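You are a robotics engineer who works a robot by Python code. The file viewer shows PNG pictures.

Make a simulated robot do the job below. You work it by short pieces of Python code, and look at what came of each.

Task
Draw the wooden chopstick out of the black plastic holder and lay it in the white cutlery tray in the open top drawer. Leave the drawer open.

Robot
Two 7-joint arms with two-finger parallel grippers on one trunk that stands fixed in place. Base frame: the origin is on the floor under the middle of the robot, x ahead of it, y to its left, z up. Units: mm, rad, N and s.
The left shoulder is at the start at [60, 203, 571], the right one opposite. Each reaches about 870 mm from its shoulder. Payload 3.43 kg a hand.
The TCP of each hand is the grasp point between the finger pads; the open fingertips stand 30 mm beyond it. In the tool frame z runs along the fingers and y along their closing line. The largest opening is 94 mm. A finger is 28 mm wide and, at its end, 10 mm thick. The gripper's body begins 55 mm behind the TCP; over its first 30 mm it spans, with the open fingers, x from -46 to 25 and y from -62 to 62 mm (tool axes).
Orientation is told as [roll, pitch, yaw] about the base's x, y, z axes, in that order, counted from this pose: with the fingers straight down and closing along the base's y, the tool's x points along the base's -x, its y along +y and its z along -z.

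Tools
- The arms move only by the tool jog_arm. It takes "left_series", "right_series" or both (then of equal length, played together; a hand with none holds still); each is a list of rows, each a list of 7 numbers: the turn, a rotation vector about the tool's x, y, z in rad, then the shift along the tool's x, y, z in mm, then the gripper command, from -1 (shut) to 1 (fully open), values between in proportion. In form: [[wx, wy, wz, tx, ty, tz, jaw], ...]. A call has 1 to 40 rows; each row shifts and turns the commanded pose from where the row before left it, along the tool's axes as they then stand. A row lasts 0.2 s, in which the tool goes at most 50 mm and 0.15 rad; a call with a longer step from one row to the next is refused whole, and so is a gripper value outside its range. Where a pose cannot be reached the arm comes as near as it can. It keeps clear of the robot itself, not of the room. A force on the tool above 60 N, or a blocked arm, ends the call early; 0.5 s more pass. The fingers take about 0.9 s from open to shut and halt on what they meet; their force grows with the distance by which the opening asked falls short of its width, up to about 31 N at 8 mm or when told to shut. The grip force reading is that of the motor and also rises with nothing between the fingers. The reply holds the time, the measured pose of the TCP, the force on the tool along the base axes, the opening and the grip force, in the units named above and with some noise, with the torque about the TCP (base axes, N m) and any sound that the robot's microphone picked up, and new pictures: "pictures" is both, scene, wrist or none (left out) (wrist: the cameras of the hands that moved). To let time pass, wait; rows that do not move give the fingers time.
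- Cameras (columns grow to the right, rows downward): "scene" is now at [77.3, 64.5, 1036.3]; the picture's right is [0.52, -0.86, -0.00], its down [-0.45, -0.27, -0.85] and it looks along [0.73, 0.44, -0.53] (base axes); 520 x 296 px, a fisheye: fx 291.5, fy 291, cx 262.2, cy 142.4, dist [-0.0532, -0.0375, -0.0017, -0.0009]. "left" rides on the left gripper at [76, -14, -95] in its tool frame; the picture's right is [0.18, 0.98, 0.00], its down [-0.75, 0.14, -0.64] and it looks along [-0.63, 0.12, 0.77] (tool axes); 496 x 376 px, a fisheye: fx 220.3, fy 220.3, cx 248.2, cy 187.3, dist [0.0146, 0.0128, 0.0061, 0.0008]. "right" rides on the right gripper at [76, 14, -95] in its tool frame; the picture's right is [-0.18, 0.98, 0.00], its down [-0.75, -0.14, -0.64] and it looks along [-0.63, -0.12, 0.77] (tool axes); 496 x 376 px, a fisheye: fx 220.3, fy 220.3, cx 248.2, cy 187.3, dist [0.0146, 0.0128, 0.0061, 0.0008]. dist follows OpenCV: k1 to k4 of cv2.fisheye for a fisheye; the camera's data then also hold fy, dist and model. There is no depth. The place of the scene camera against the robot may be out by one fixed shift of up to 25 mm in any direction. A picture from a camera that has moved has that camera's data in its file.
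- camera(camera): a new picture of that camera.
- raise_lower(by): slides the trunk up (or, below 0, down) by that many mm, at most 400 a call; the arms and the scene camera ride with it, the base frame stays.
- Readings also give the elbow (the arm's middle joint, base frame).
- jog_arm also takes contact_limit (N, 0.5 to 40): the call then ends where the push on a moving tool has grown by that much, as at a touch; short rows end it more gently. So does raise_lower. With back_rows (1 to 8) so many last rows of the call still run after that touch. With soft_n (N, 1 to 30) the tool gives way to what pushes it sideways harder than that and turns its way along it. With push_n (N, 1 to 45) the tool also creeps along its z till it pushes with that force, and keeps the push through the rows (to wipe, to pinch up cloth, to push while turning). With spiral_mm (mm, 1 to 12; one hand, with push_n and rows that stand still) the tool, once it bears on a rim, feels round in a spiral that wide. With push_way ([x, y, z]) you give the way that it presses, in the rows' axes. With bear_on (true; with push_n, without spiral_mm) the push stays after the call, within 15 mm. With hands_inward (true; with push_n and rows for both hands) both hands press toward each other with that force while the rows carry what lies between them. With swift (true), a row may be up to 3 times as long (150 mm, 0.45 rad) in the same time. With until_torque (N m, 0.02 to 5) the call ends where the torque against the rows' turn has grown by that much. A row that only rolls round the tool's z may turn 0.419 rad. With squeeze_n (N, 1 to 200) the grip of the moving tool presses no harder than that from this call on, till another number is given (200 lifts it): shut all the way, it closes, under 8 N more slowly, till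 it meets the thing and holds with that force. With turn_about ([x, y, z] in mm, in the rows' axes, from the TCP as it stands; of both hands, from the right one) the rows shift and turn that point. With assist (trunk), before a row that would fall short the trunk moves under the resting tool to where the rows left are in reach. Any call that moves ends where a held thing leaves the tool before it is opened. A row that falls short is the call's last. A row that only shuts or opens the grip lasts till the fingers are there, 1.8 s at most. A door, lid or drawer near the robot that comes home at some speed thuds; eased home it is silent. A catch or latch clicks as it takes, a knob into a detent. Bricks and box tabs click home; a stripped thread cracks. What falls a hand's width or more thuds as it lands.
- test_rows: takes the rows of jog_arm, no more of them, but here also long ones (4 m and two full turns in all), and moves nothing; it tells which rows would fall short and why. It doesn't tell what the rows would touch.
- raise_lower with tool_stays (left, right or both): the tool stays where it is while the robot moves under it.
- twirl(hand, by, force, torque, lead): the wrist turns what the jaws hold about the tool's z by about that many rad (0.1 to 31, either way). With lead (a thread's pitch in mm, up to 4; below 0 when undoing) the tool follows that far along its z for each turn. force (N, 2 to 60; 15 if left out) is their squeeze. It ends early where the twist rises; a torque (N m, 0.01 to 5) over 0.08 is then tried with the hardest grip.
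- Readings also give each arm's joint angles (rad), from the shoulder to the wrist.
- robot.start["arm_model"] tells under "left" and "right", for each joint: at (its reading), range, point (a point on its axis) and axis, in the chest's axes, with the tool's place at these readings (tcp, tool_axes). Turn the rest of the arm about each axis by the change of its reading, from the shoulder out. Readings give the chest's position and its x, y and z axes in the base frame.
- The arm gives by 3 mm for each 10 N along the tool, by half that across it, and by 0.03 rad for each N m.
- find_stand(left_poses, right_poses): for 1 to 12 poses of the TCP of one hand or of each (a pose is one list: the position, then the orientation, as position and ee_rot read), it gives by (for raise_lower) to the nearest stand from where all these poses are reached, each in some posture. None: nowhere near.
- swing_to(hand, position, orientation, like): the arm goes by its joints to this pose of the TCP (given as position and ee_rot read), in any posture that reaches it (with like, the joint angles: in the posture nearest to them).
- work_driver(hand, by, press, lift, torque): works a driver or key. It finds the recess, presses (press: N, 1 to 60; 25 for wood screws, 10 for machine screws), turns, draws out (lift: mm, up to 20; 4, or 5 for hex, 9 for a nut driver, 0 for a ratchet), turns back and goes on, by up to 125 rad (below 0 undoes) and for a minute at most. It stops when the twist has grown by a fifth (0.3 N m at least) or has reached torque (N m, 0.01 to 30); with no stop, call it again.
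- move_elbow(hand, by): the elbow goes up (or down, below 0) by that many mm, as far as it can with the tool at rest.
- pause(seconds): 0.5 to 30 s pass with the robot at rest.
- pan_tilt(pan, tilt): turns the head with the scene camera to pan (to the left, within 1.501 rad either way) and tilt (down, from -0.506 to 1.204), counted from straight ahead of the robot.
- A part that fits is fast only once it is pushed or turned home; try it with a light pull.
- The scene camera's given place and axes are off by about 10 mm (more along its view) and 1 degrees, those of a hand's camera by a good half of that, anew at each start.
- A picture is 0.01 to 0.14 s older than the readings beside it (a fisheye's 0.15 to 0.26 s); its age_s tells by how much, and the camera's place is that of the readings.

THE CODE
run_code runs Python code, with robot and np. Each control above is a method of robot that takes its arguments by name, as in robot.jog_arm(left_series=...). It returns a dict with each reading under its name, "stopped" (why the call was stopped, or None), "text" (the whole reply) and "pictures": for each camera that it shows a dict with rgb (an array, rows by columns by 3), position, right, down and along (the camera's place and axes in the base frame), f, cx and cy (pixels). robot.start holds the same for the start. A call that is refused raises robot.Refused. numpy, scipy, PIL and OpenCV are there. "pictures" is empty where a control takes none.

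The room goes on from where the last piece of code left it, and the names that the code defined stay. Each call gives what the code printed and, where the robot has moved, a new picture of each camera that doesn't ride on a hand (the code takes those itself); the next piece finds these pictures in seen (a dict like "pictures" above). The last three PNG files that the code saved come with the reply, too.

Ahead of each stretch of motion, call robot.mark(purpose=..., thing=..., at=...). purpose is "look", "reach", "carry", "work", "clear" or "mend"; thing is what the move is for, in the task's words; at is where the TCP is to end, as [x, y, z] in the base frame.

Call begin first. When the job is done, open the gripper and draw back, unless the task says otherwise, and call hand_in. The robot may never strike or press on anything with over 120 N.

Request:
begin()

```text
The code runs in /workdir/runs/start0.
t: 0.0
left_position: [150.9, 474.5, 845.2]
left_ee_rot: [0.0, 0.002, -0.001]
left_force: [0.3, 0.4, 0.7]
left_moment: [0.03, -0.01, -0.02]
left_gripper_width: 93.9
left_gripper_force: 0.0
left_joint angles: [1.234, -0.436, 0.164, 1.363, -0.099, 1.901, -1.122]
left_elbow: [26.9, 212.9, 914.5]
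right_position: [424.6, -201.9, 857.1]
right_ee_rot: [0.0, -0.001, 0.0]
right_force: [0.0, -1.0, -0.1]
right_moment: [0.01, 0.0, -0.03]
right_gripper_width: 94.0
right_gripper_force: 0.1
right_joint angles: [-0.948, 0.276, -0.752, 1.019, -0.169, 1.986, 0.145]
right_elbow: [150.4, -236.2, 903.9]
trunk travel left (down, up): [-126.0, 124.0]
chest position: [0.4, 0.7, 570.1]
chest axes: [[1.0, 0.0, -0.0012], [0.0, 1.0, -0.0005], [0.0012, 0.0005, 1.0]]
head pan, tilt: [0.543, 0.553]
at 0 s; pictures: scene
```

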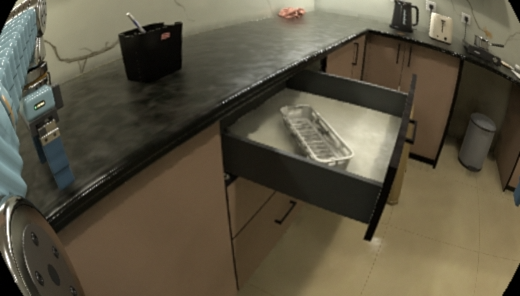

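```python
from PIL import Image
import cv2, json
print(robot.start.keys())
print(robot.start['arm_model'])
P={}
for c in ['scene','left','right']:
    r=robot.camera(camera=c)
    p=r['pictures'][c]; P[c]=p
    print(c,{k:v for k,v in p.items() if k!='rgb'})
    Image.fromarray(p['rgb']).resize((p['rgb'].shape[1]*3,p['rgb'].shape[0]*3),Image.BICUBIC).save(c+'.png')
```

```text
dict_keys(['stopped', 'text', 't', 'left_position', 'left_ee_rot', 'left_force', 'left_moment', 'left_gripper_width', 'left_gripper_force', 'left_joint angles', 'left_elbow', 'right_position', 'right_ee_rot', 'right_force', 'right_moment', 'right_gripper_width', 'right_gripper_force', 'right_joint angles', 'right_elbow', 'trunk travel left (down, up)', 'chest position', 'chest axes', 'head pan, tilt', 'pictures', 'arm_model'])
{'left': {'at': [1.23482, -0.43703, 0.16371, 1.36223, -0.10001, 1.89979, -1.1226], 'range': [[-2.25147, 2.25147], [-1.46608, 2.05949], [-2.56563, 2.56563], [0.03491, 2.56563], [-2.86234, 2.86234], [-2.00713, 2.00713], [-3.00197, 3.00197]], 'point': [[59.5, 147.1, -150.9], [59.3, 202.6, 1.2], [44.8, 195.9, 102.9], [27.4, 212.5, 344.7], [60.5, 290.0, 412.0], [148.7, 473.7, 481.8], [148.8, 473.7, 411.8]], 'axis': [[-0.0012, 0.3425, 0.9395], [-0.944, 0.3098, -0.1141], [0.1408, 0.0651, -0.9879], [-0.8827, 0.4602, -0.0954], [-0.4096, -0.8528, -0.3241], [-0.9013, 0.4333, -0.001], [-0.0013, -0.0005, 1.0]], 'slides': [False, False, False, False, False, False, False], 'tcp': [149.0, 473.8, 276.8], 'tool_axes': [[-1.0, -0.0001, -0.0013], [-0.0001, 1.0, 0.0005], [0.0013, 0.0005, -1.0]]}, 'right': {'at': [-0.94702, 0.27629, -0.75171, 1.01927, -0.16965, 1.98566, 0.14416], 'range': [[-2.25147, 2.25147], [-1.46608, 2.05949], [-2.56563, 2.56563], [0.03491, 2.56563], [-2.86234, 2.86234], [-2.00713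, 2.00713], [-3.00197, 3.00197]], 'point': [[59.5, -147.5, -151.0], [59.3, -203.1, 1.0], [75.6, -215.7, 101.9], [148.8, -236.7, 332.7], [227.0, -231.6, 406.7], [421.9, -203.3, 493.9], [422.0, -203.2, 423.9]], 'axis': [[0.0012, 0.3433, -0.9392], [-0.8119, 0.5486, 0.1995], [0.1581, -0.1224, 0.9798], [-0.2094, 0.9656, 0.1544], [0.9048, 0.1314, 0.4052], [-0.1438, 0.9896, 0.0], [0.0023, 0.0004, -1.0]], 'slides': [False, False, False, False, False, False, False], 'tcp': [422.3, -203.2, 288.9], 'tool_axes': [[-1.0, -0.0001, -0.0023], [-0.0001, 1.0, 0.0003], [0.0023, 0.0004, -1.0]]}}
scene {'position': array([  77.3,   64.5, 1036.3]), 'right': array([ 5.169e-01, -8.560e-01, -3.000e-04]), 'down': array([-0.4505, -0.2718, -0.8504]), 'along': array([ 0.7279,  0.4397, -0.5261]), 'f': 291.5, 'cx': 262.2, 'cy': 142.4, 'fy': 291.0, 'dist': array([-0.0532, -0.0375, -0.0017, -0.0009]), 'model': 'fisheye', 'age_s': 0.222}
left {'position': array([ 75.8, 459.5, 940.3]), 'right': array([-0.1839,  0.983 ,  0.    ]), 'down': array([0.7541, 0.1411, 0.6415]), 'along': array([ 0.6305,  0.118 , -0.7672]), 'f': 220.3, 'cx': 248.2, 'cy': 187.3, 'fy': 220.3, 'dist': array([0.0146, 0.0128, 0.0061, 0.0008]), 'model': 'fisheye', 'age_s': 0.25}
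right {'position': array([ 348.8, -186.2,  952.8]), 'right': array([ 1.840e-01,  9.829e-01, -7.000e-04]), 'down': array([ 0.7533, -0.1406,  0.6424]), 'along': array([ 0.6313, -0.1188, -0.7664]), 'f': 220.3, 'cx': 248.2, 'cy': 187.3, 'fy': 220.3, 'dist': array([0.0146, 0.0128, 0.0061, 0.0008]), 'model': 'fisheye', 'age_s': 0.196}
at 0 s; pictures: scene.png, left.png, right.png
```

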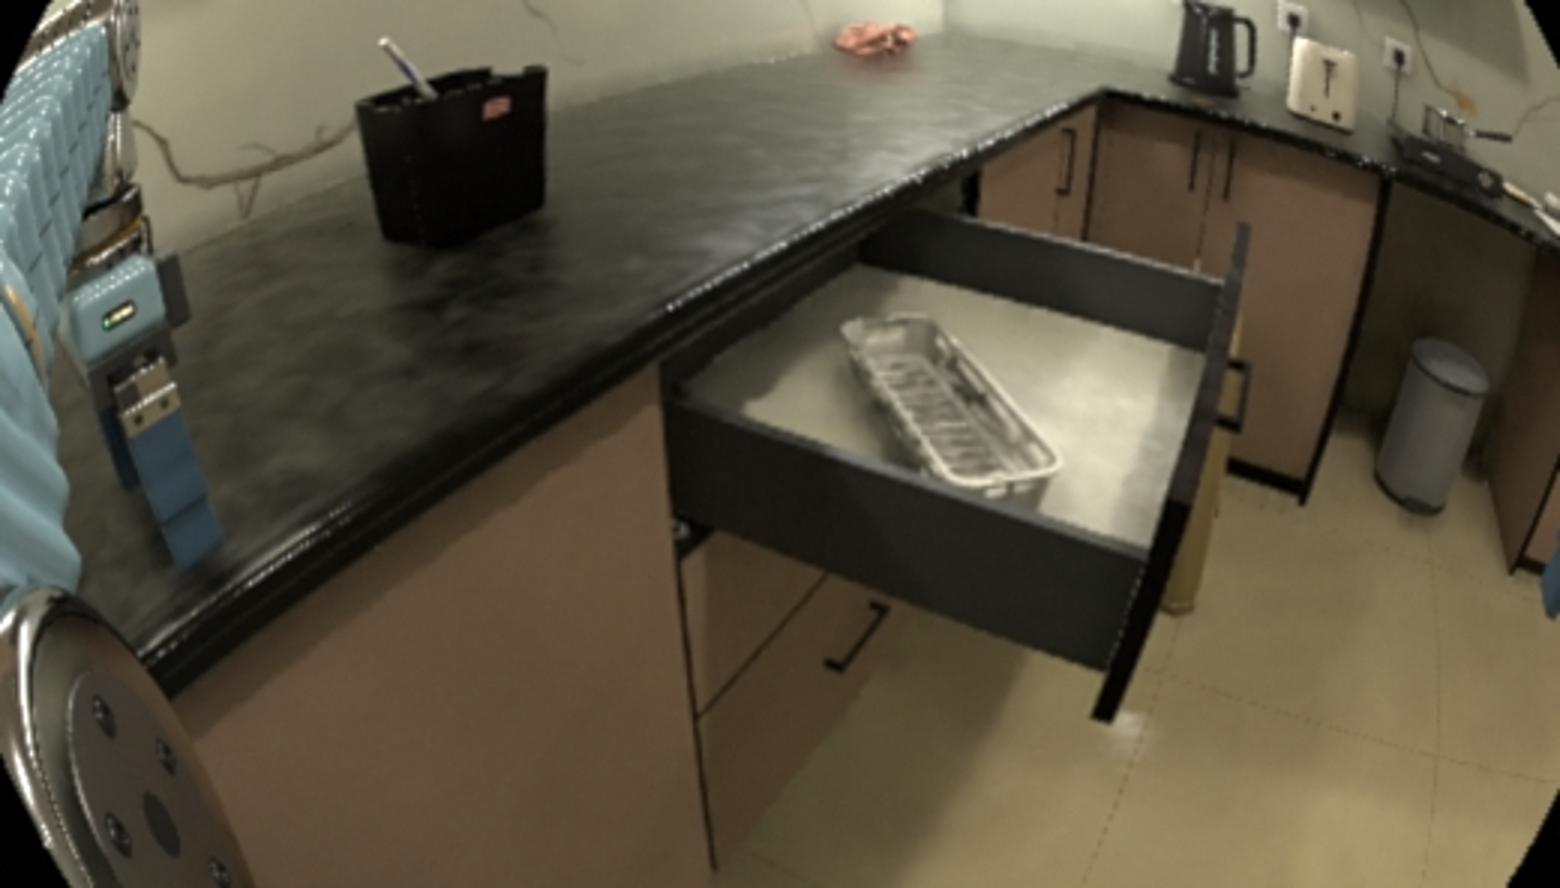

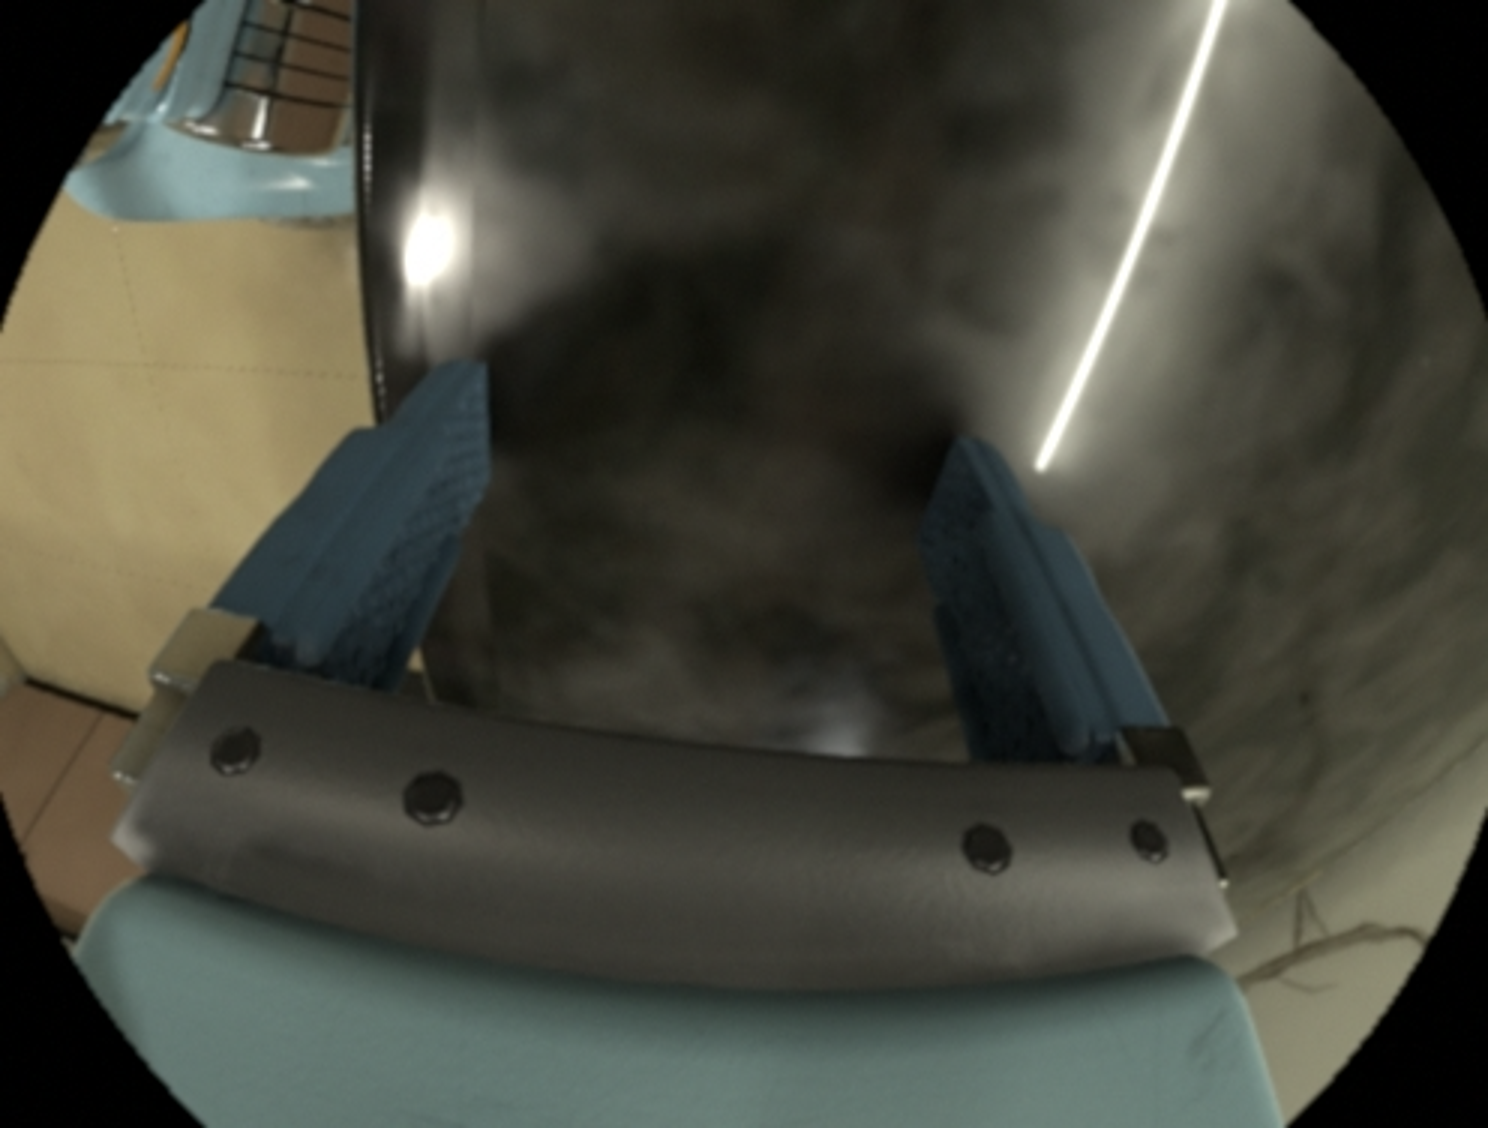

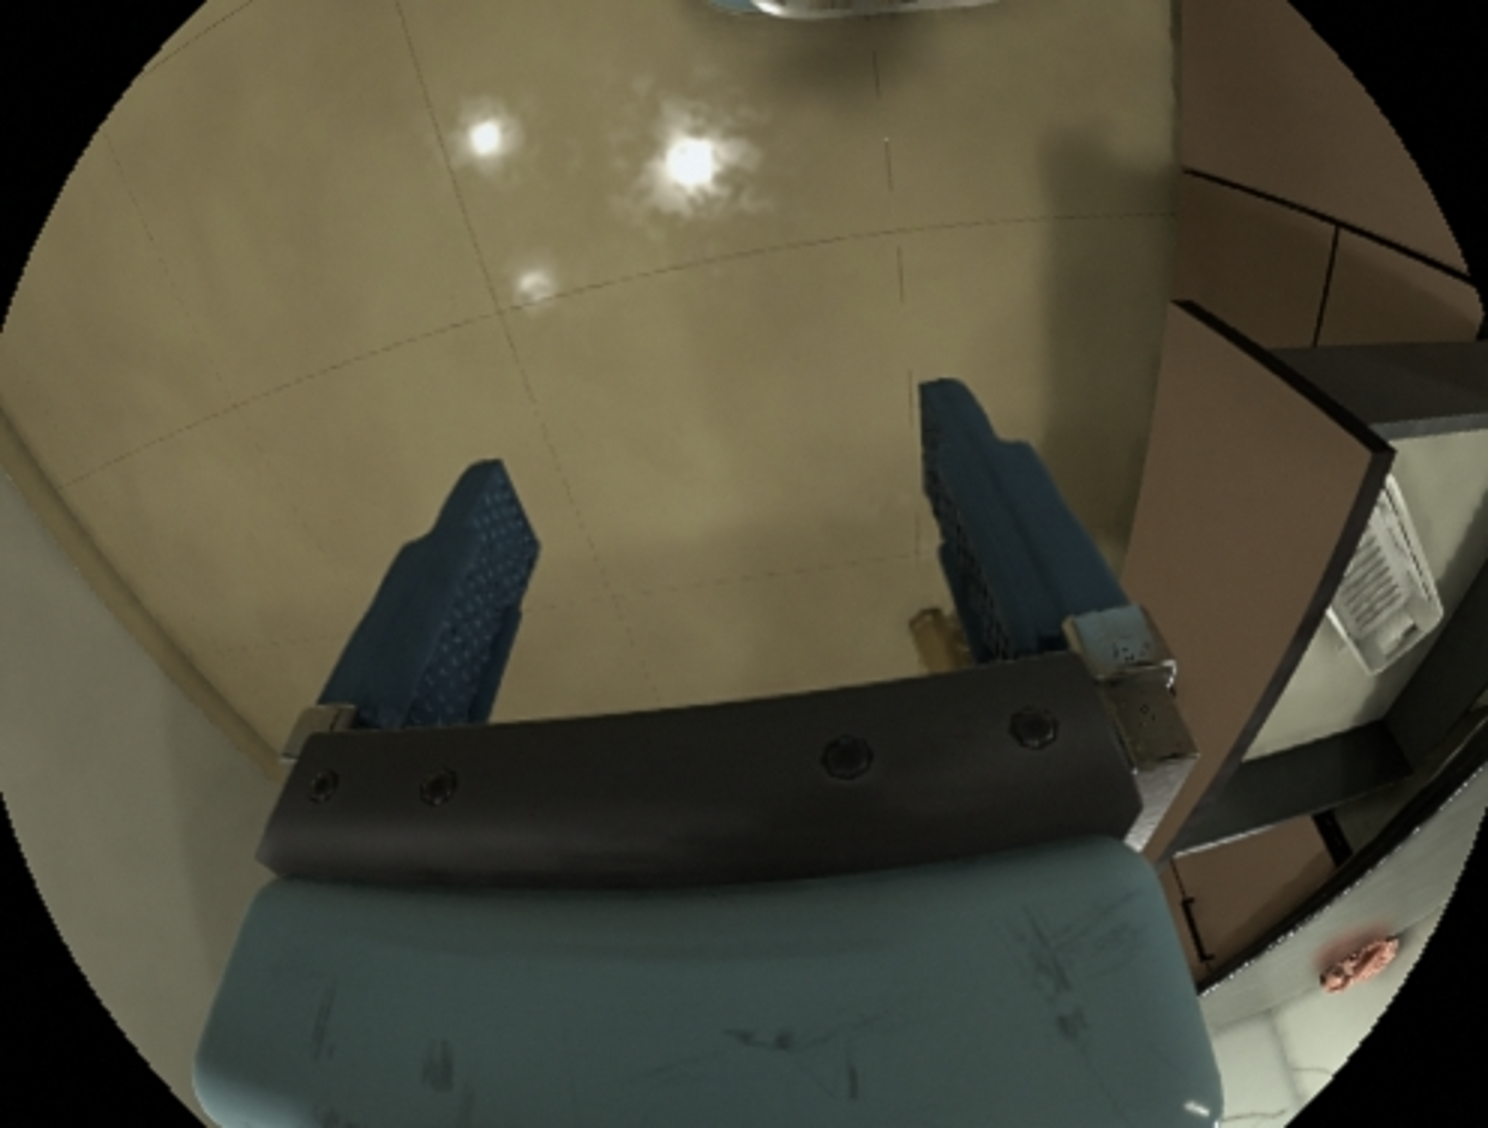

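```python
from scipy.spatial.transform import Rotation as Rot
from PIL import ImageDraw
def grab(c,n=6):
    ims=[]
    for i in range(n):
        p=robot.camera(camera=c)['pictures'][c]; ims.append(p['rgb'].astype(float))
    p=dict(p); p['rgb']=np.mean(ims,0)
    return p
def ray(p,u,v):
    K=np.array([[p['f'],0,p['cx']],[0,p['fy'],p['cy']],[0,0,1]])
    x=(u-p['cx'])/p['f']; y=(v-p['cy'])/p['fy']; td=np.hypot(x,y); k=p['dist']
    t=td
    for i in range(30):
        f=t*(1+k[0]*t**2+k[1]*t**4+k[2]*t**6+k[3]*t**8)-td
        df=1+3*k[0]*t**2+5*k[1]*t**4+7*k[2]*t**6+9*k[3]*t**8
        t-=f/df
    s=np.sin(t)/max(td,1e-9)
    d=x*s*np.array(p['right'])+y*s*np.array(p['down'])+np.cos(t)*np.array(p['along'])
    return np.array(p['position'],float),d/np.linalg.norm(d)
def proj(p,X):
    d=np.array(X,float)-p['position']; x,y,z=d@p['right'],d@p['down'],d@p['along']
    r=np.hypot(x,y); t=np.arctan2(r,z); k=p['dist']
    td=t*(1+k[0]*t**2+k[1]*t**4+k[2]*t**6+k[3]*t**8)
    return np.array([p['cx']+p['f']*td*x/max(r,1e-9),p['cy']+p['fy']*td*y/max(r,1e-9)])
def onz(p,u,v,z):
    o,d=ray(p,u,v); return o+d*(z-o[2])/d[2]
def tri(*rs):
    A=np.zeros((3,3));b=np.zeros(3)
    for o,d in rs:
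        M=np.eye(3)-np.outer(d,d);A+=M;b+=M@o
    X=np.linalg.solve(A,b)
    return X,[round(float(np.linalg.norm(np.cross(X-o,d))),1) for o,d in rs]
def crop(p,box,s,name,gamma=1.0,marks=(),grid=10):
    x0,y0,x1,y1=box
    a=np.clip(np.asarray(p['rgb'],float),0,255)/255
    a=(a**gamma*255).astype(np.uint8)
    im=Image.fromarray(a[y0:y1,x0:x1]).resize(((x1-x0)*s,(y1-y0)*s),Image.BICUBIC)
    d=ImageDraw.Draw(im)
    for x in range((x0+grid-1)//grid*grid,x1,grid):
        X=(x-x0+.5)*s; d.line([X,0,X,8],fill=(255,255,0)); d.text((X+2,8),str(x),fill=(255,255,0))
    for y in range((y0+grid-1)//grid*grid,y1,grid):
        Y=(y-y0+.5)*s; d.line([0,Y,8,Y],fill=(255,255,0)); d.text((10,Y-5),str(y),fill=(255,255,0))
    for m in marks:
        X=(m[0]-x0+.5)*s;Y=(m[1]-y0+.5)*s
        d.ellipse([X-3,Y-3,X+3,Y+3],outline=(255,0,0))
    im.save(name)
np.set_printoptions(precision=3,suppress=True)
S0=grab('scene',10);R0=grab('right',8);L0=grab('left',4)
crop(S0,(105,0,200,95),12,'a.png',0.5)
crop(S0,(210,60,430,250),6,'b.png',0.8)
crop(R0,(380,80,496,350),6,'c.png',0.7)
```

```text
at 0 s; pictures: a.png, b.png, c.png
```

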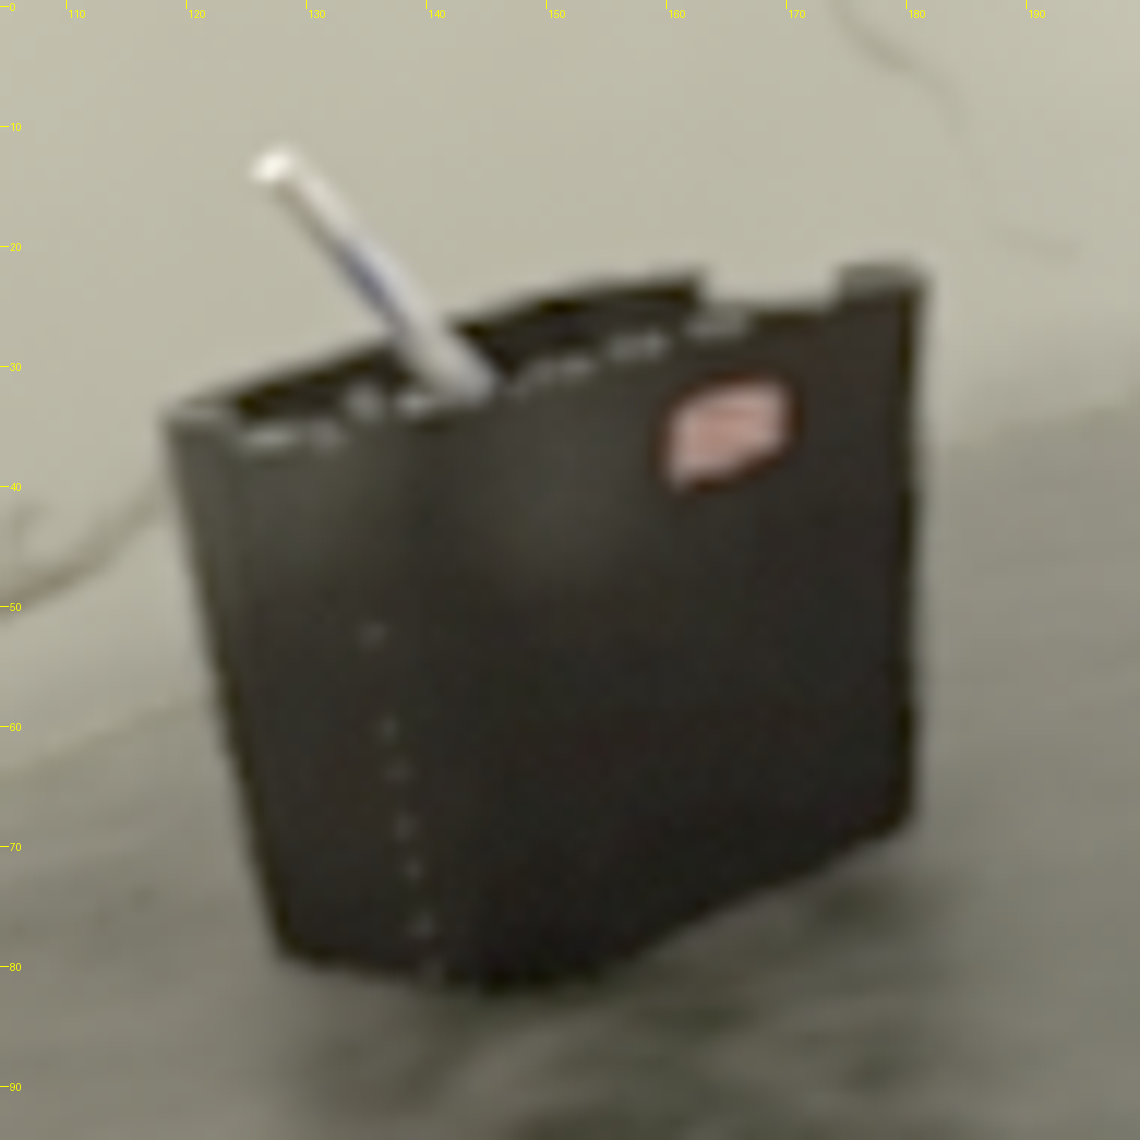

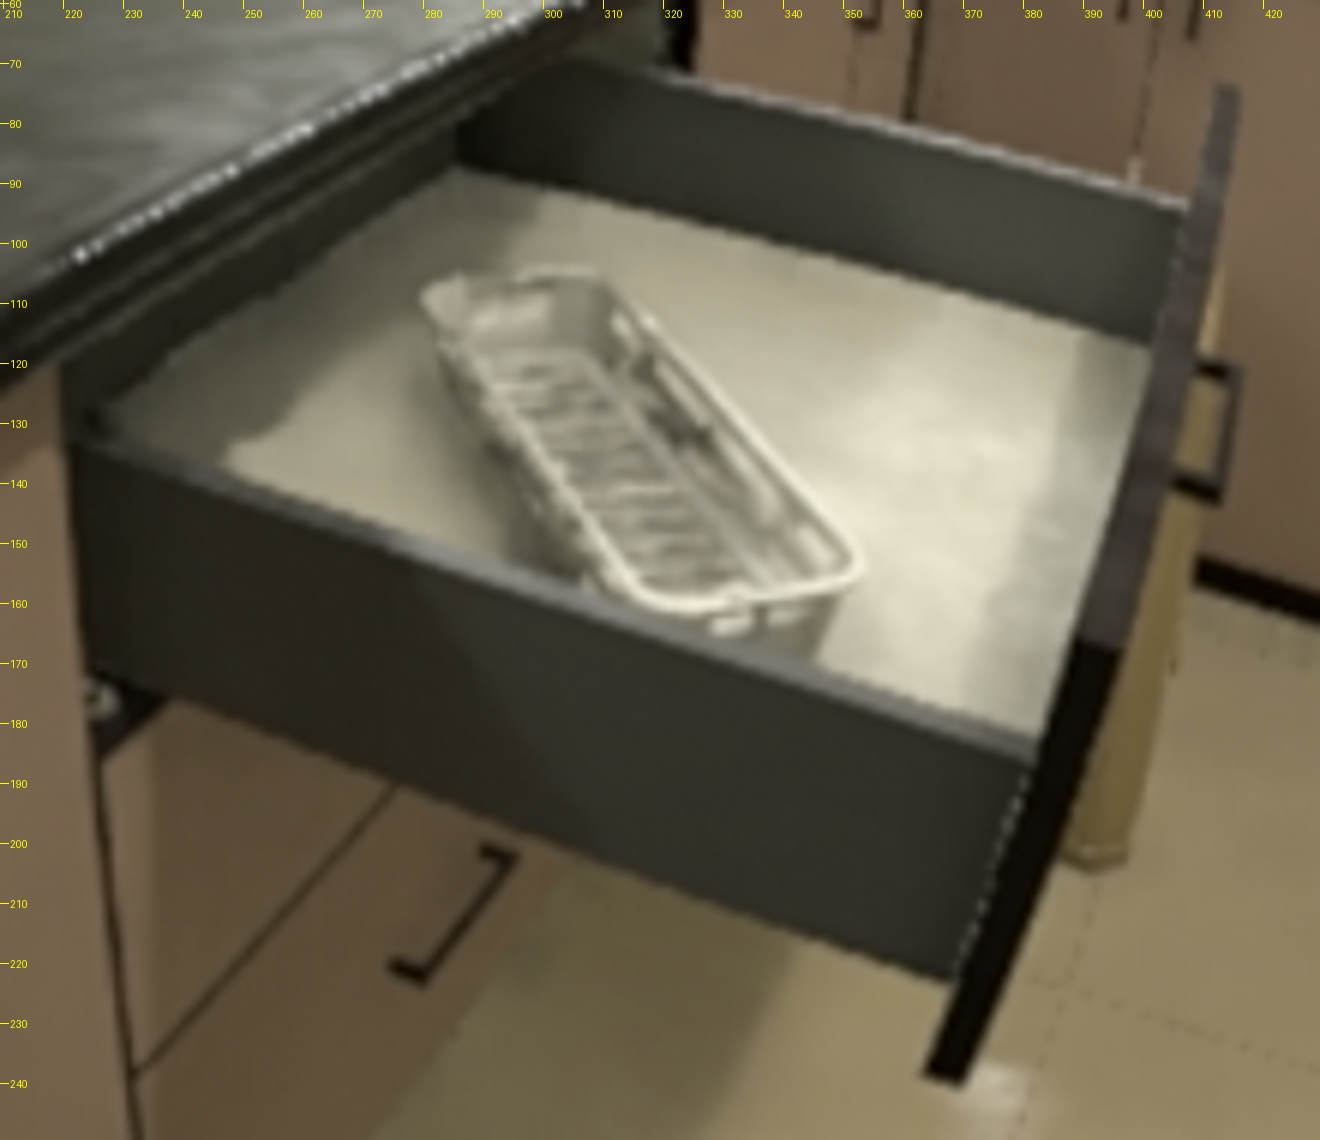

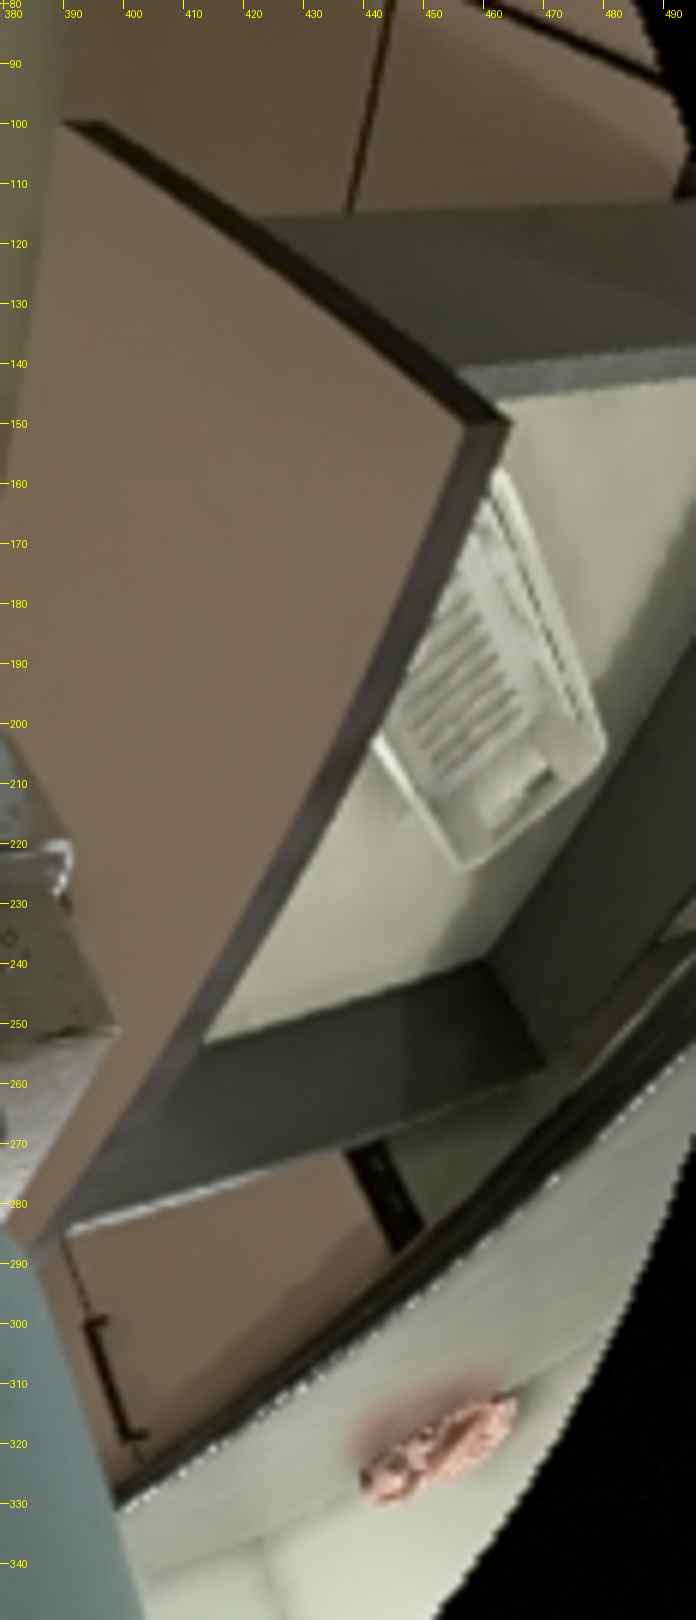

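```python
pairs={'front top near outer':((395.5,167.5),(457,150.5)),'front top near inner':((388.5,166),(464.5,150)),
'front bottom near outer':((369.5,240),(389.5,100)),
'front top far':((413.5,74),(385.5,289)),
'floor far back':((285.5,87),(460.5,239.5)),
'tray far left':((279.5,108),(480.5,204)),'tray far right':((308.5,104.5),(457,224.5)),
'cloth':((292,13),(452,321)),'cab':((231.5,238.5),(445,75))}
for k,(a,b) in pairs.items(): print(k,*tri(ray(S0,*a),ray(R0,*b)))
for z in [700,730,760,790]:
    print(z,'scene edge',[onz(S0,*q,z) for q in [(222.5,102),(260,81),(300,61),(100,177),(70,202)]])
    print('   right',[onz(R0,*q,z) for q in [(400,330),(430,310),(471,276),(493,256)]])
    print('   left',[onz(L0,*q,z) for q in [(122,55),(126,127)]])
    print('  holder',[onz(S0,*q,z) for q in [(128,79),(147,82),(180,68)]])
```

```text
front top near outer [487.723  57.613 771.683] [0.9, 0.9]
front top near inner [486.459  70.416 772.545] [0.3, 0.3]
front bottom near outer [488.217  57.861 586.974] [0.0, 0.0]
front top far [875.786  59.79  805.755] [27.1, 27.1]
floor far back [1039.722  539.424  627.007] [3.1, 3.1]
tray far left [777.938 427.685 665.433] [4.0, 4.0]
tray far right [848.823 363.445 666.338] [3.3, 3.3]
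cloth [1797.717  881.007  837.378] [5.2, 5.2]
cab [490.287 417.91  372.912] [2.7, 2.7]
700 scene edge [array([673.297, 558.17 , 700.   ]), array([880.791, 558.577, 700.   ]), array([1196.51 ,  550.729,  700.   ]), array([251.661, 563.157, 700.   ]), array([158.726, 552.567, 700.   ])]
   right [array([2361.605,  758.391,  700.   ]), array([1845.159,  782.671,  700.   ]), array([1346.278,  783.8  ,  700.   ]), array([1166.679,  801.967,  700.   ])]
   left [array([111.164, 323.849, 700.   ]), array([202.893, 323.559, 700.   ])]
  holder [array([ 680.516, 1064.333,  700.   ]), array([688.933, 939.566, 700.   ]), array([869.474, 941.227, 700.   ])]
730 scene edge [array([620.131, 514.132, 730.   ]), array([809.114, 514.503, 730.   ]), array([1096.67 ,  507.354,  730.   ]), array([236.107, 518.674, 730.   ]), array([151.462, 509.029, 730.   ])]
   right [array([2122.744,  646.296,  730.   ]), array([1667.584,  667.694,  730.   ]), array([1227.906,  668.689,  730.   ]), array([1069.62 ,  684.701,  730.   ])]
   left [array([106.749, 340.784, 730.   ]), array([187.026, 340.531, 730.   ])]
  holder [array([626.706, 975.142, 730.   ]), array([634.372, 861.505, 730.   ]), array([798.807, 863.017, 730.   ])]
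760 scene edge [array([566.964, 470.094, 760.   ]), array([737.438, 470.428, 760.   ]), array([996.829, 463.98 , 760.   ]), array([220.553, 474.191, 760.   ]), array([144.199, 465.49 , 760.   ])]
   right [array([1883.882,  534.2  ,  760.   ]), array([1490.01 ,  552.717,  760.   ]), array([1109.535,  553.579,  760.   ]), array([972.562, 567.434, 760.   ])]
   left [array([102.334, 357.719, 760.   ]), array([171.159, 357.502, 760.   ])]
  holder [array([572.895, 885.951, 760.   ]), array([579.81 , 783.443, 760.   ]), array([728.14 , 784.808, 760.   ])]
790 scene edge [array([513.798, 426.055, 790.   ]), array([665.762, 426.353, 790.   ]), array([896.989, 420.605, 790.   ]), array([204.999, 429.707, 790.   ]), array([136.935, 421.952, 790.   ])]
   right [array([1645.021,  422.105,  790.   ]), array([1312.436,  437.74 ,  790.   ]), array([991.163, 438.468, 790.   ]), array([875.503, 450.167, 790.   ])]
   left [array([ 97.919, 374.654, 790.   ]), array([155.293, 374.473, 790.   ])]
  holder [array([519.084, 796.76 , 790.   ]), array([525.249, 705.382, 790.   ]), array([657.474, 706.599, 790.   ])]
at 0 s; pictures: none, as the robot has not moved
```

```python
def ony(p,u,v,y):
    o,d=ray(p,u,v); return o+d*(y-o[1])/d[1]
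print('holder base',[onz(S0,*q,800) for q in [(128,79),(147,82),(156,80),(180,68)]])
print('holder top',ony(S0,181,22,680),ony(S0,131,36,680),ony(S0,118,34,770))
for y in (690,720,750,780): print(y,ony(S0,127,13,y),ony(S0,143,31.5,y))
print('tray',[onz(S0,*q,666) for q in [(279.5,108),(308.5,104.5),(354,155),(317,161.5)]])
print('side wall',[onz(S0,*q,720) for q in [(222,133),(382,186)]])
R00=np.array([[-1,0,0],[0,1,0],[0,0,-1]],float)
def rpy2R(e): return Rot.from_euler('xyz',e).as_matrix()@R00
def R2rpy(R): return Rot.from_matrix(R@R00.T).as_euler('xyz')
def frame(z,xh):
    z=np.array(z,float);z/=np.linalg.norm(z);x=np.array(xh,float);x=x-z*(x@z);x/=np.linalg.norm(x)
    return np.column_stack([x,np.cross(z,x),z])
Rg=frame([0.35,0.93,0.1],[-0.5,0,0.86]); Rp=rpy2R([0,0,0.75])
poses=[[490,710,960,*R2rpy(Rg)],[400,710,1120,*R2rpy(Rg)],[650,240,655,*R2rpy(Rp)],[620,240,850,*R2rpy(Rp)]]
print(robot.find_stand(left_poses=[list(map(float,q)) for q in poses])['text'])
```

```text
holder base [array([501.148, 767.029, 800.   ]), array([507.062, 679.362, 800.   ]), array([528.453, 665.881, 800.   ]), array([633.918, 680.529, 800.   ])]
holder top [651.797 680.    936.826] [475.064 680.    935.801] [489.288 770.    938.803]
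690 [475.16  690.    997.464] [521.268 690.    936.517]
720 [494.242 720.    995.601] [542.562 720.    931.731]
750 [513.324 750.    993.739] [563.855 750.    926.946]
780 [532.406 780.    991.876] [585.148 780.    922.16 ]
tray [array([785.307, 431.312, 666.   ]), array([857.258, 366.672, 666.   ]), array([652.632, 160.691, 666.   ]), array([583.379, 228.498, 666.   ])]
side wall [array([502.985, 424.688, 720.   ]), array([498.661,  71.309, 720.   ])]
by: None
at 0 s; pictures: scene
```

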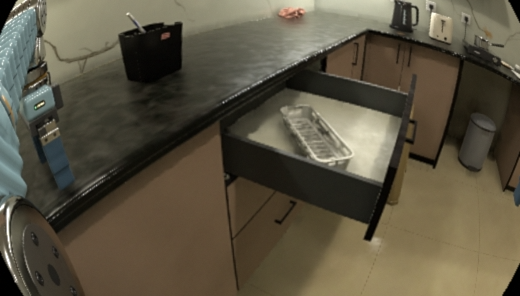

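```python
for q in poses: print(np.array(q),robot.find_stand(left_poses=[list(map(float,q))])['text'])
from scipy.optimize import least_squares
AM=robot.start['arm_model']['left']
at=np.array(AM['at']);pts=np.array(AM['point']);axs=np.array(AM['axis']);axs/=np.linalg.norm(axs,axis=1)[:,None];rng=np.array(AM['range'])
def rod(a,t):
    K=np.array([[0,-a[2],a[1]],[a[2],0,-a[0]],[-a[1],a[0],0]]);return np.eye(3)+np.sin(t)*K+(1-np.cos(t))*K@K
def fk(q,cz=570.1,allp=False):
    R=np.eye(3);t=np.zeros(3);ps=[]
    for i in range(7):
        ps.append(R@pts[i]+t)
        Ri=rod(axs[i],q[i]-at[i]);t=t+R@(pts[i]-Ri@pts[i]);R=R@Ri
    c=np.array([.4,.7,cz])
    p=R@np.array(AM['tcp'])+t+c;Rt=R@np.array(AM['tool_axes']).T
    return (p,Rt,np.array(ps)+c) if allp else (p,Rt)
def ik(p,R,q0,cz,w=2.0):
    def f(q):
        a,b=fk(q,cz);return np.r_[a-p,300*Rot.from_matrix(b@R.T).as_rotvec(),w*(q-q0)]
    s=least_squares(f,np.clip(q0,rng[:,0]+.06,rng[:,1]-.06),bounds=(rng[:,0]+.05,rng[:,1]-.05))
    return s.x,np.linalg.norm(s.fun[:3]),np.linalg.norm(s.fun[3:6])/300
print(np.linalg.norm(pts[3]-pts[1]),np.linalg.norm(pts[5]-pts[3]))
for cz in (570,690):
  for q in poses:
    print(cz,*ik(np.array(q[:3]),rpy2R(q[3:]),at,cz))
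```

```text
[490.    710.    960.      1.781   1.07   -0.175] by: 100.0
[ 400.     710.    1120.       1.781    1.07    -0.175] by: 100.0
[650.   240.   655.     0.     0.     0.75] by: 100.0
[620.   240.   850.     0.     0.     0.75] by: None
345.12008055168275 318.9600915475163
570 [ 0.692  0.208  0.331  1.085 -1.959  0.748 -1.184] 0.018883820708715346 0.0001538736280345412
570 [ 0.372  0.345 -0.158  0.226 -0.961  0.771 -2.24 ] 5.867150541260306 0.009934342890362255
570 [-0.119  0.89  -0.043  0.491 -0.322  1.783  0.777] 0.10133302047989137 0.00022261317435213113
570 [-0.366  0.709 -0.544  0.393 -0.006  1.957  0.686] 57.434378337598176 0.13711034195586125
690 [ 0.888  0.196  0.429  1.473 -2.315  0.86  -0.683] 0.027418272178161406 0.00021287124160241969
690 [ 0.988 -0.025  0.442  1.228 -1.782  0.587 -1.242] 0.025382589961064884 0.0001948186419215524
690 [-0.053  0.813 -0.03   0.995 -0.335  1.359  0.858] 0.027380630927863265 0.00011924674932862074
690 [-0.229  0.856 -0.366  0.346 -0.082  1.957  0.702] 4.501728617215134 0.01023781518216066
at 0 s; pictures: scene
```

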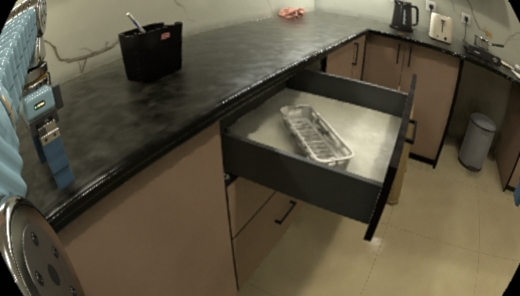

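```python
robot.mark(purpose='reach',thing='wooden chopstick',at=[151,474,965])
r=robot.raise_lower(by=120);print(r['text'])
S1=grab('scene',10)
robot.mark(purpose='look',thing='wooden chopstick in the black plastic holder',at=[151,474,965])
r=robot.pan_tilt(pan=0.68,tilt=0.36)
S2=grab('scene',10)
print(S1['position'],S2['position'])
crop(S1,(115,40,210,135),12,'a.png',0.5)
crop(S1,(210,90,430,280),6,'b.png',0.8)
crop(S2,(0,0,520,296),3,'c.png',0.8,grid=20)
```

```text
t: 2.1
left_position: [150.9, 473.8, 965.6]
left_ee_rot: [0.0, 0.002, -0.001]
left_force: [-0.2, -0.6, 0.6]
left_moment: [-0.02, 0.05, 0.03]
left_gripper_width: 93.9
left_gripper_force: 0.1
left_joint angles: [1.23, -0.436, 0.164, 1.363, -0.103, 1.901, -1.121]
left_elbow: [27.7, 213.6, 1035.8]
right_position: [423.9, -203.0, 977.0]
right_ee_rot: [-0.002, 0.001, 0.0]
right_force: [-0.3, 0.0, -0.1]
right_moment: [-0.01, 0.03, -0.05]
right_gripper_width: 94.0
right_gripper_force: 0.1
right_joint angles: [-0.941, 0.276, -0.744, 1.019, -0.171, 1.986, 0.147]
right_elbow: [152.0, -234.3, 1022.2]
trunk travel left (down, up): [-246.0, 4.0]
chest position: [0.9, 0.2, 689.8]
chest axes: [[1.0, 0.0, -0.0013], [0.0, 1.0, -0.0005], [0.0013, 0.0005, 1.0]]
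head pan, tilt: [0.543, 0.553]
[  77.5   64.5 1156.4] [  72.9   82.8 1181.1]
at 3 s; pictures: scene, a.png, b.png, c.png
```

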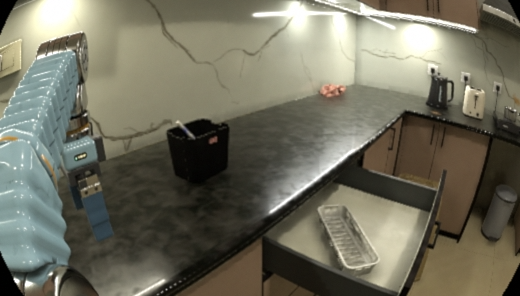

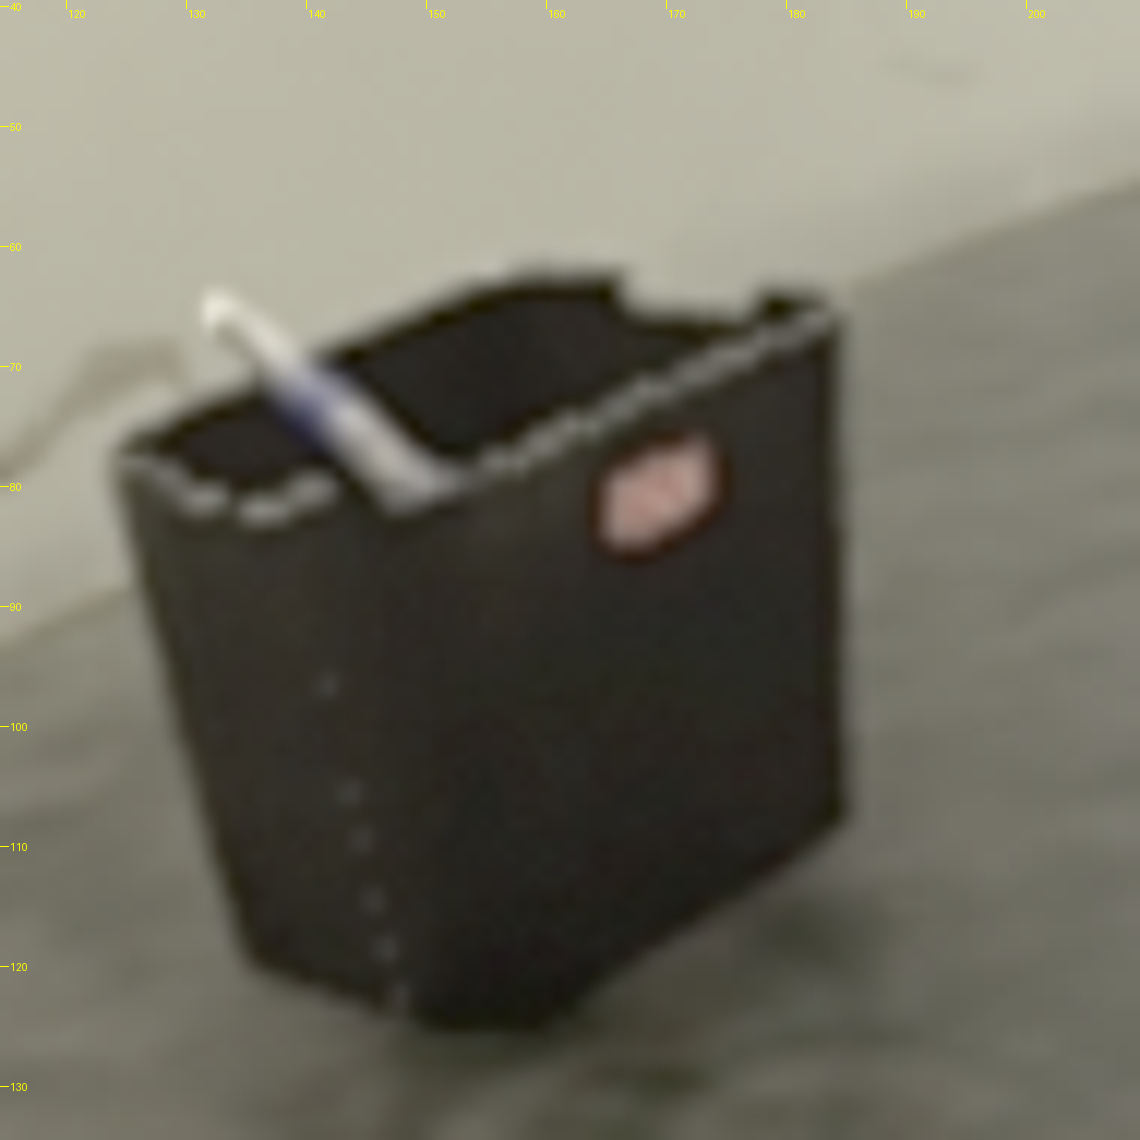

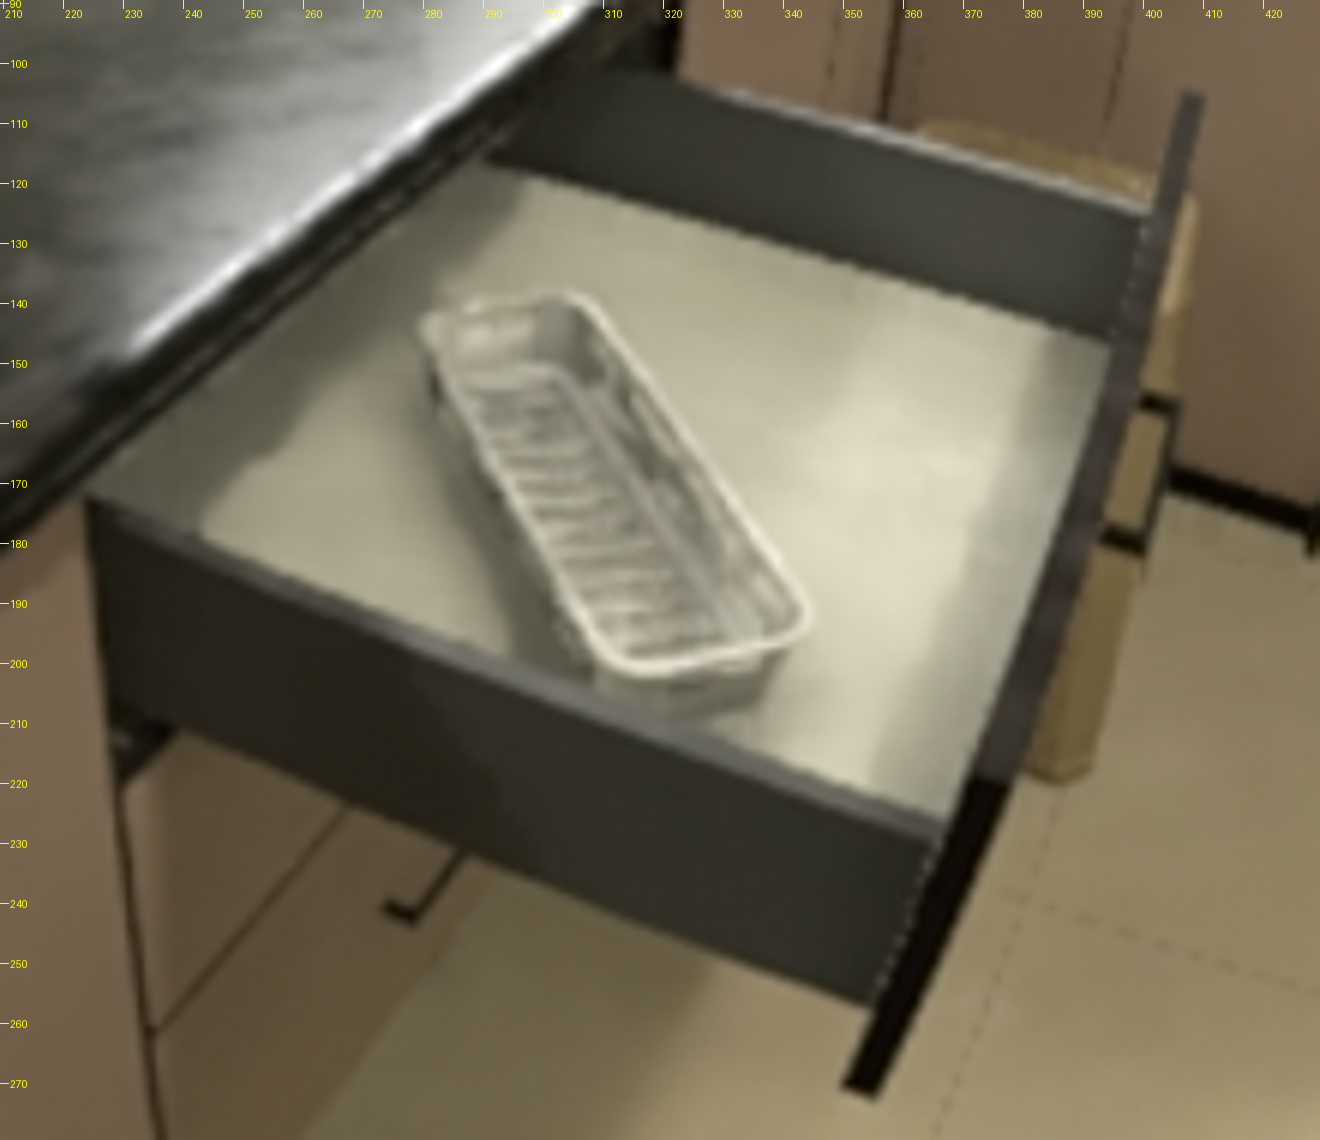

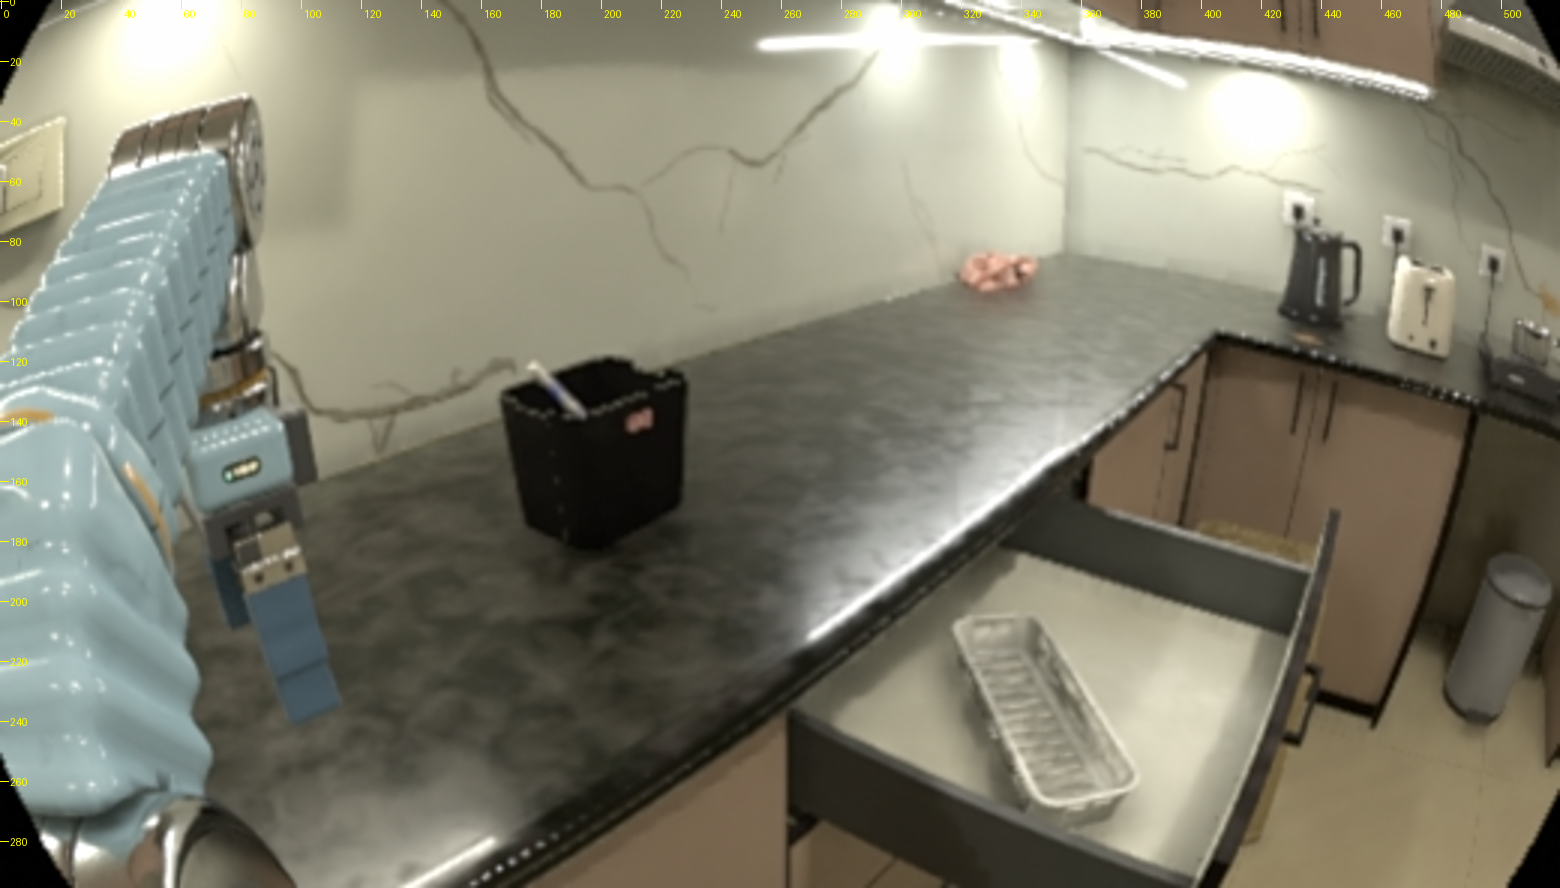

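```python
pr={'top':((127.2,13.3),(132.5,65.2)),'blue':((134.5,22.6),(139.8,73.3)),'label':((165.3,35.3),(169.2,80.8)),'notchL':((163,22),(166.3,62.3)),'notchR':((174.3,22.3),(177.5,64.3)),
'rimL':((118,34),(123.8,77.8)),'rimR':((181.7,22.7),(184.7,65.6)),'baseL':((127.8,79),(135.2,119.6)),'baseR':((180.7,68),(185,107.7)),
'trayFL':((279.5,108.5),(279.3,143.3)),'trayNR':((353.3,153),(344.3,191.5)),'front':((395.5,167.5),(377.3,220.5)),'side':((382,187),(365.5,230.5)),'floorfar':((401,117.5),(394.5,147))}
for k,(a,b) in pr.items(): print(k,*tri(ray(S0,*a),ray(S1,*b)))
def plane(p,a,b):
    n=np.cross(ray(p,*a)[1],ray(p,*b)[1]);return n/np.linalg.norm(n)
n0=plane(S0,(127.2,13.3),(143,31.3));n1=plane(S1,(132.5,65.2),(148.8,80))
d=np.cross(n0,n1);print(d/np.linalg.norm(d))
c=onz(S2,355,84,800);print('corner',c, ony(S2,355,14,c[1]))
print('top of picture at y=680',[ony(S2,u,0,680) for u in (100,150,200,250,320)])
print('tray',[onz(S1,*q,666) for q in [(278,142),(307,137.5),(347,195),(310.5,203)]])
```

```text
top [ 419.429  601.813 1002.146] [0.1, 0.1]
blue [438.151 603.939 976.374] [0.4, 0.4]
label [532.233 613.015 923.895] [0.9, 0.9]
notchL [596.615 695.287 947.324] [0.3, 0.3]
notchR [597.248 648.251 945.616] [0.2, 0.2]
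rimL [454.565 710.529 947.021] [0.0, 0.0]
rimR [599.703 622.062 943.867] [0.3, 0.3]
baseL [463.929 706.893 820.503] [0.3, 0.3]
baseR [595.339 635.215 816.646] [0.2, 0.2]
trayFL [765.584 419.403 675.097] [1.5, 1.5]
trayNR [652.877 164.231 670.533] [0.8, 0.8]
front [469.363  58.151 784.461] [0.0, 0.0]
side [503.413  72.223 714.328] [1.4, 1.4]
floorfar [1025.534   76.583  630.909] [1.3, 1.3]
[-0.657 -0.155  0.738]
corner [2540.784 1011.667  800.   ] [2489.743 1011.667 1441.242]
top of picture at y=680 [array([ 273.304,  680.   , 1297.567]), array([ 403.197,  680.   , 1289.501]), array([ 553.954,  680.   , 1291.314]), array([ 749.372,  680.   , 1305.167]), array([1202.187,  680.   , 1363.359])]
tray [array([784.146, 432.15 , 666.   ]), array([859.145, 363.008, 666.   ]), array([648.285, 155.087, 666.   ]), array([575.576, 227.587, 666.   ])]
at 3 s; pictures: none, as the robot has not moved
```

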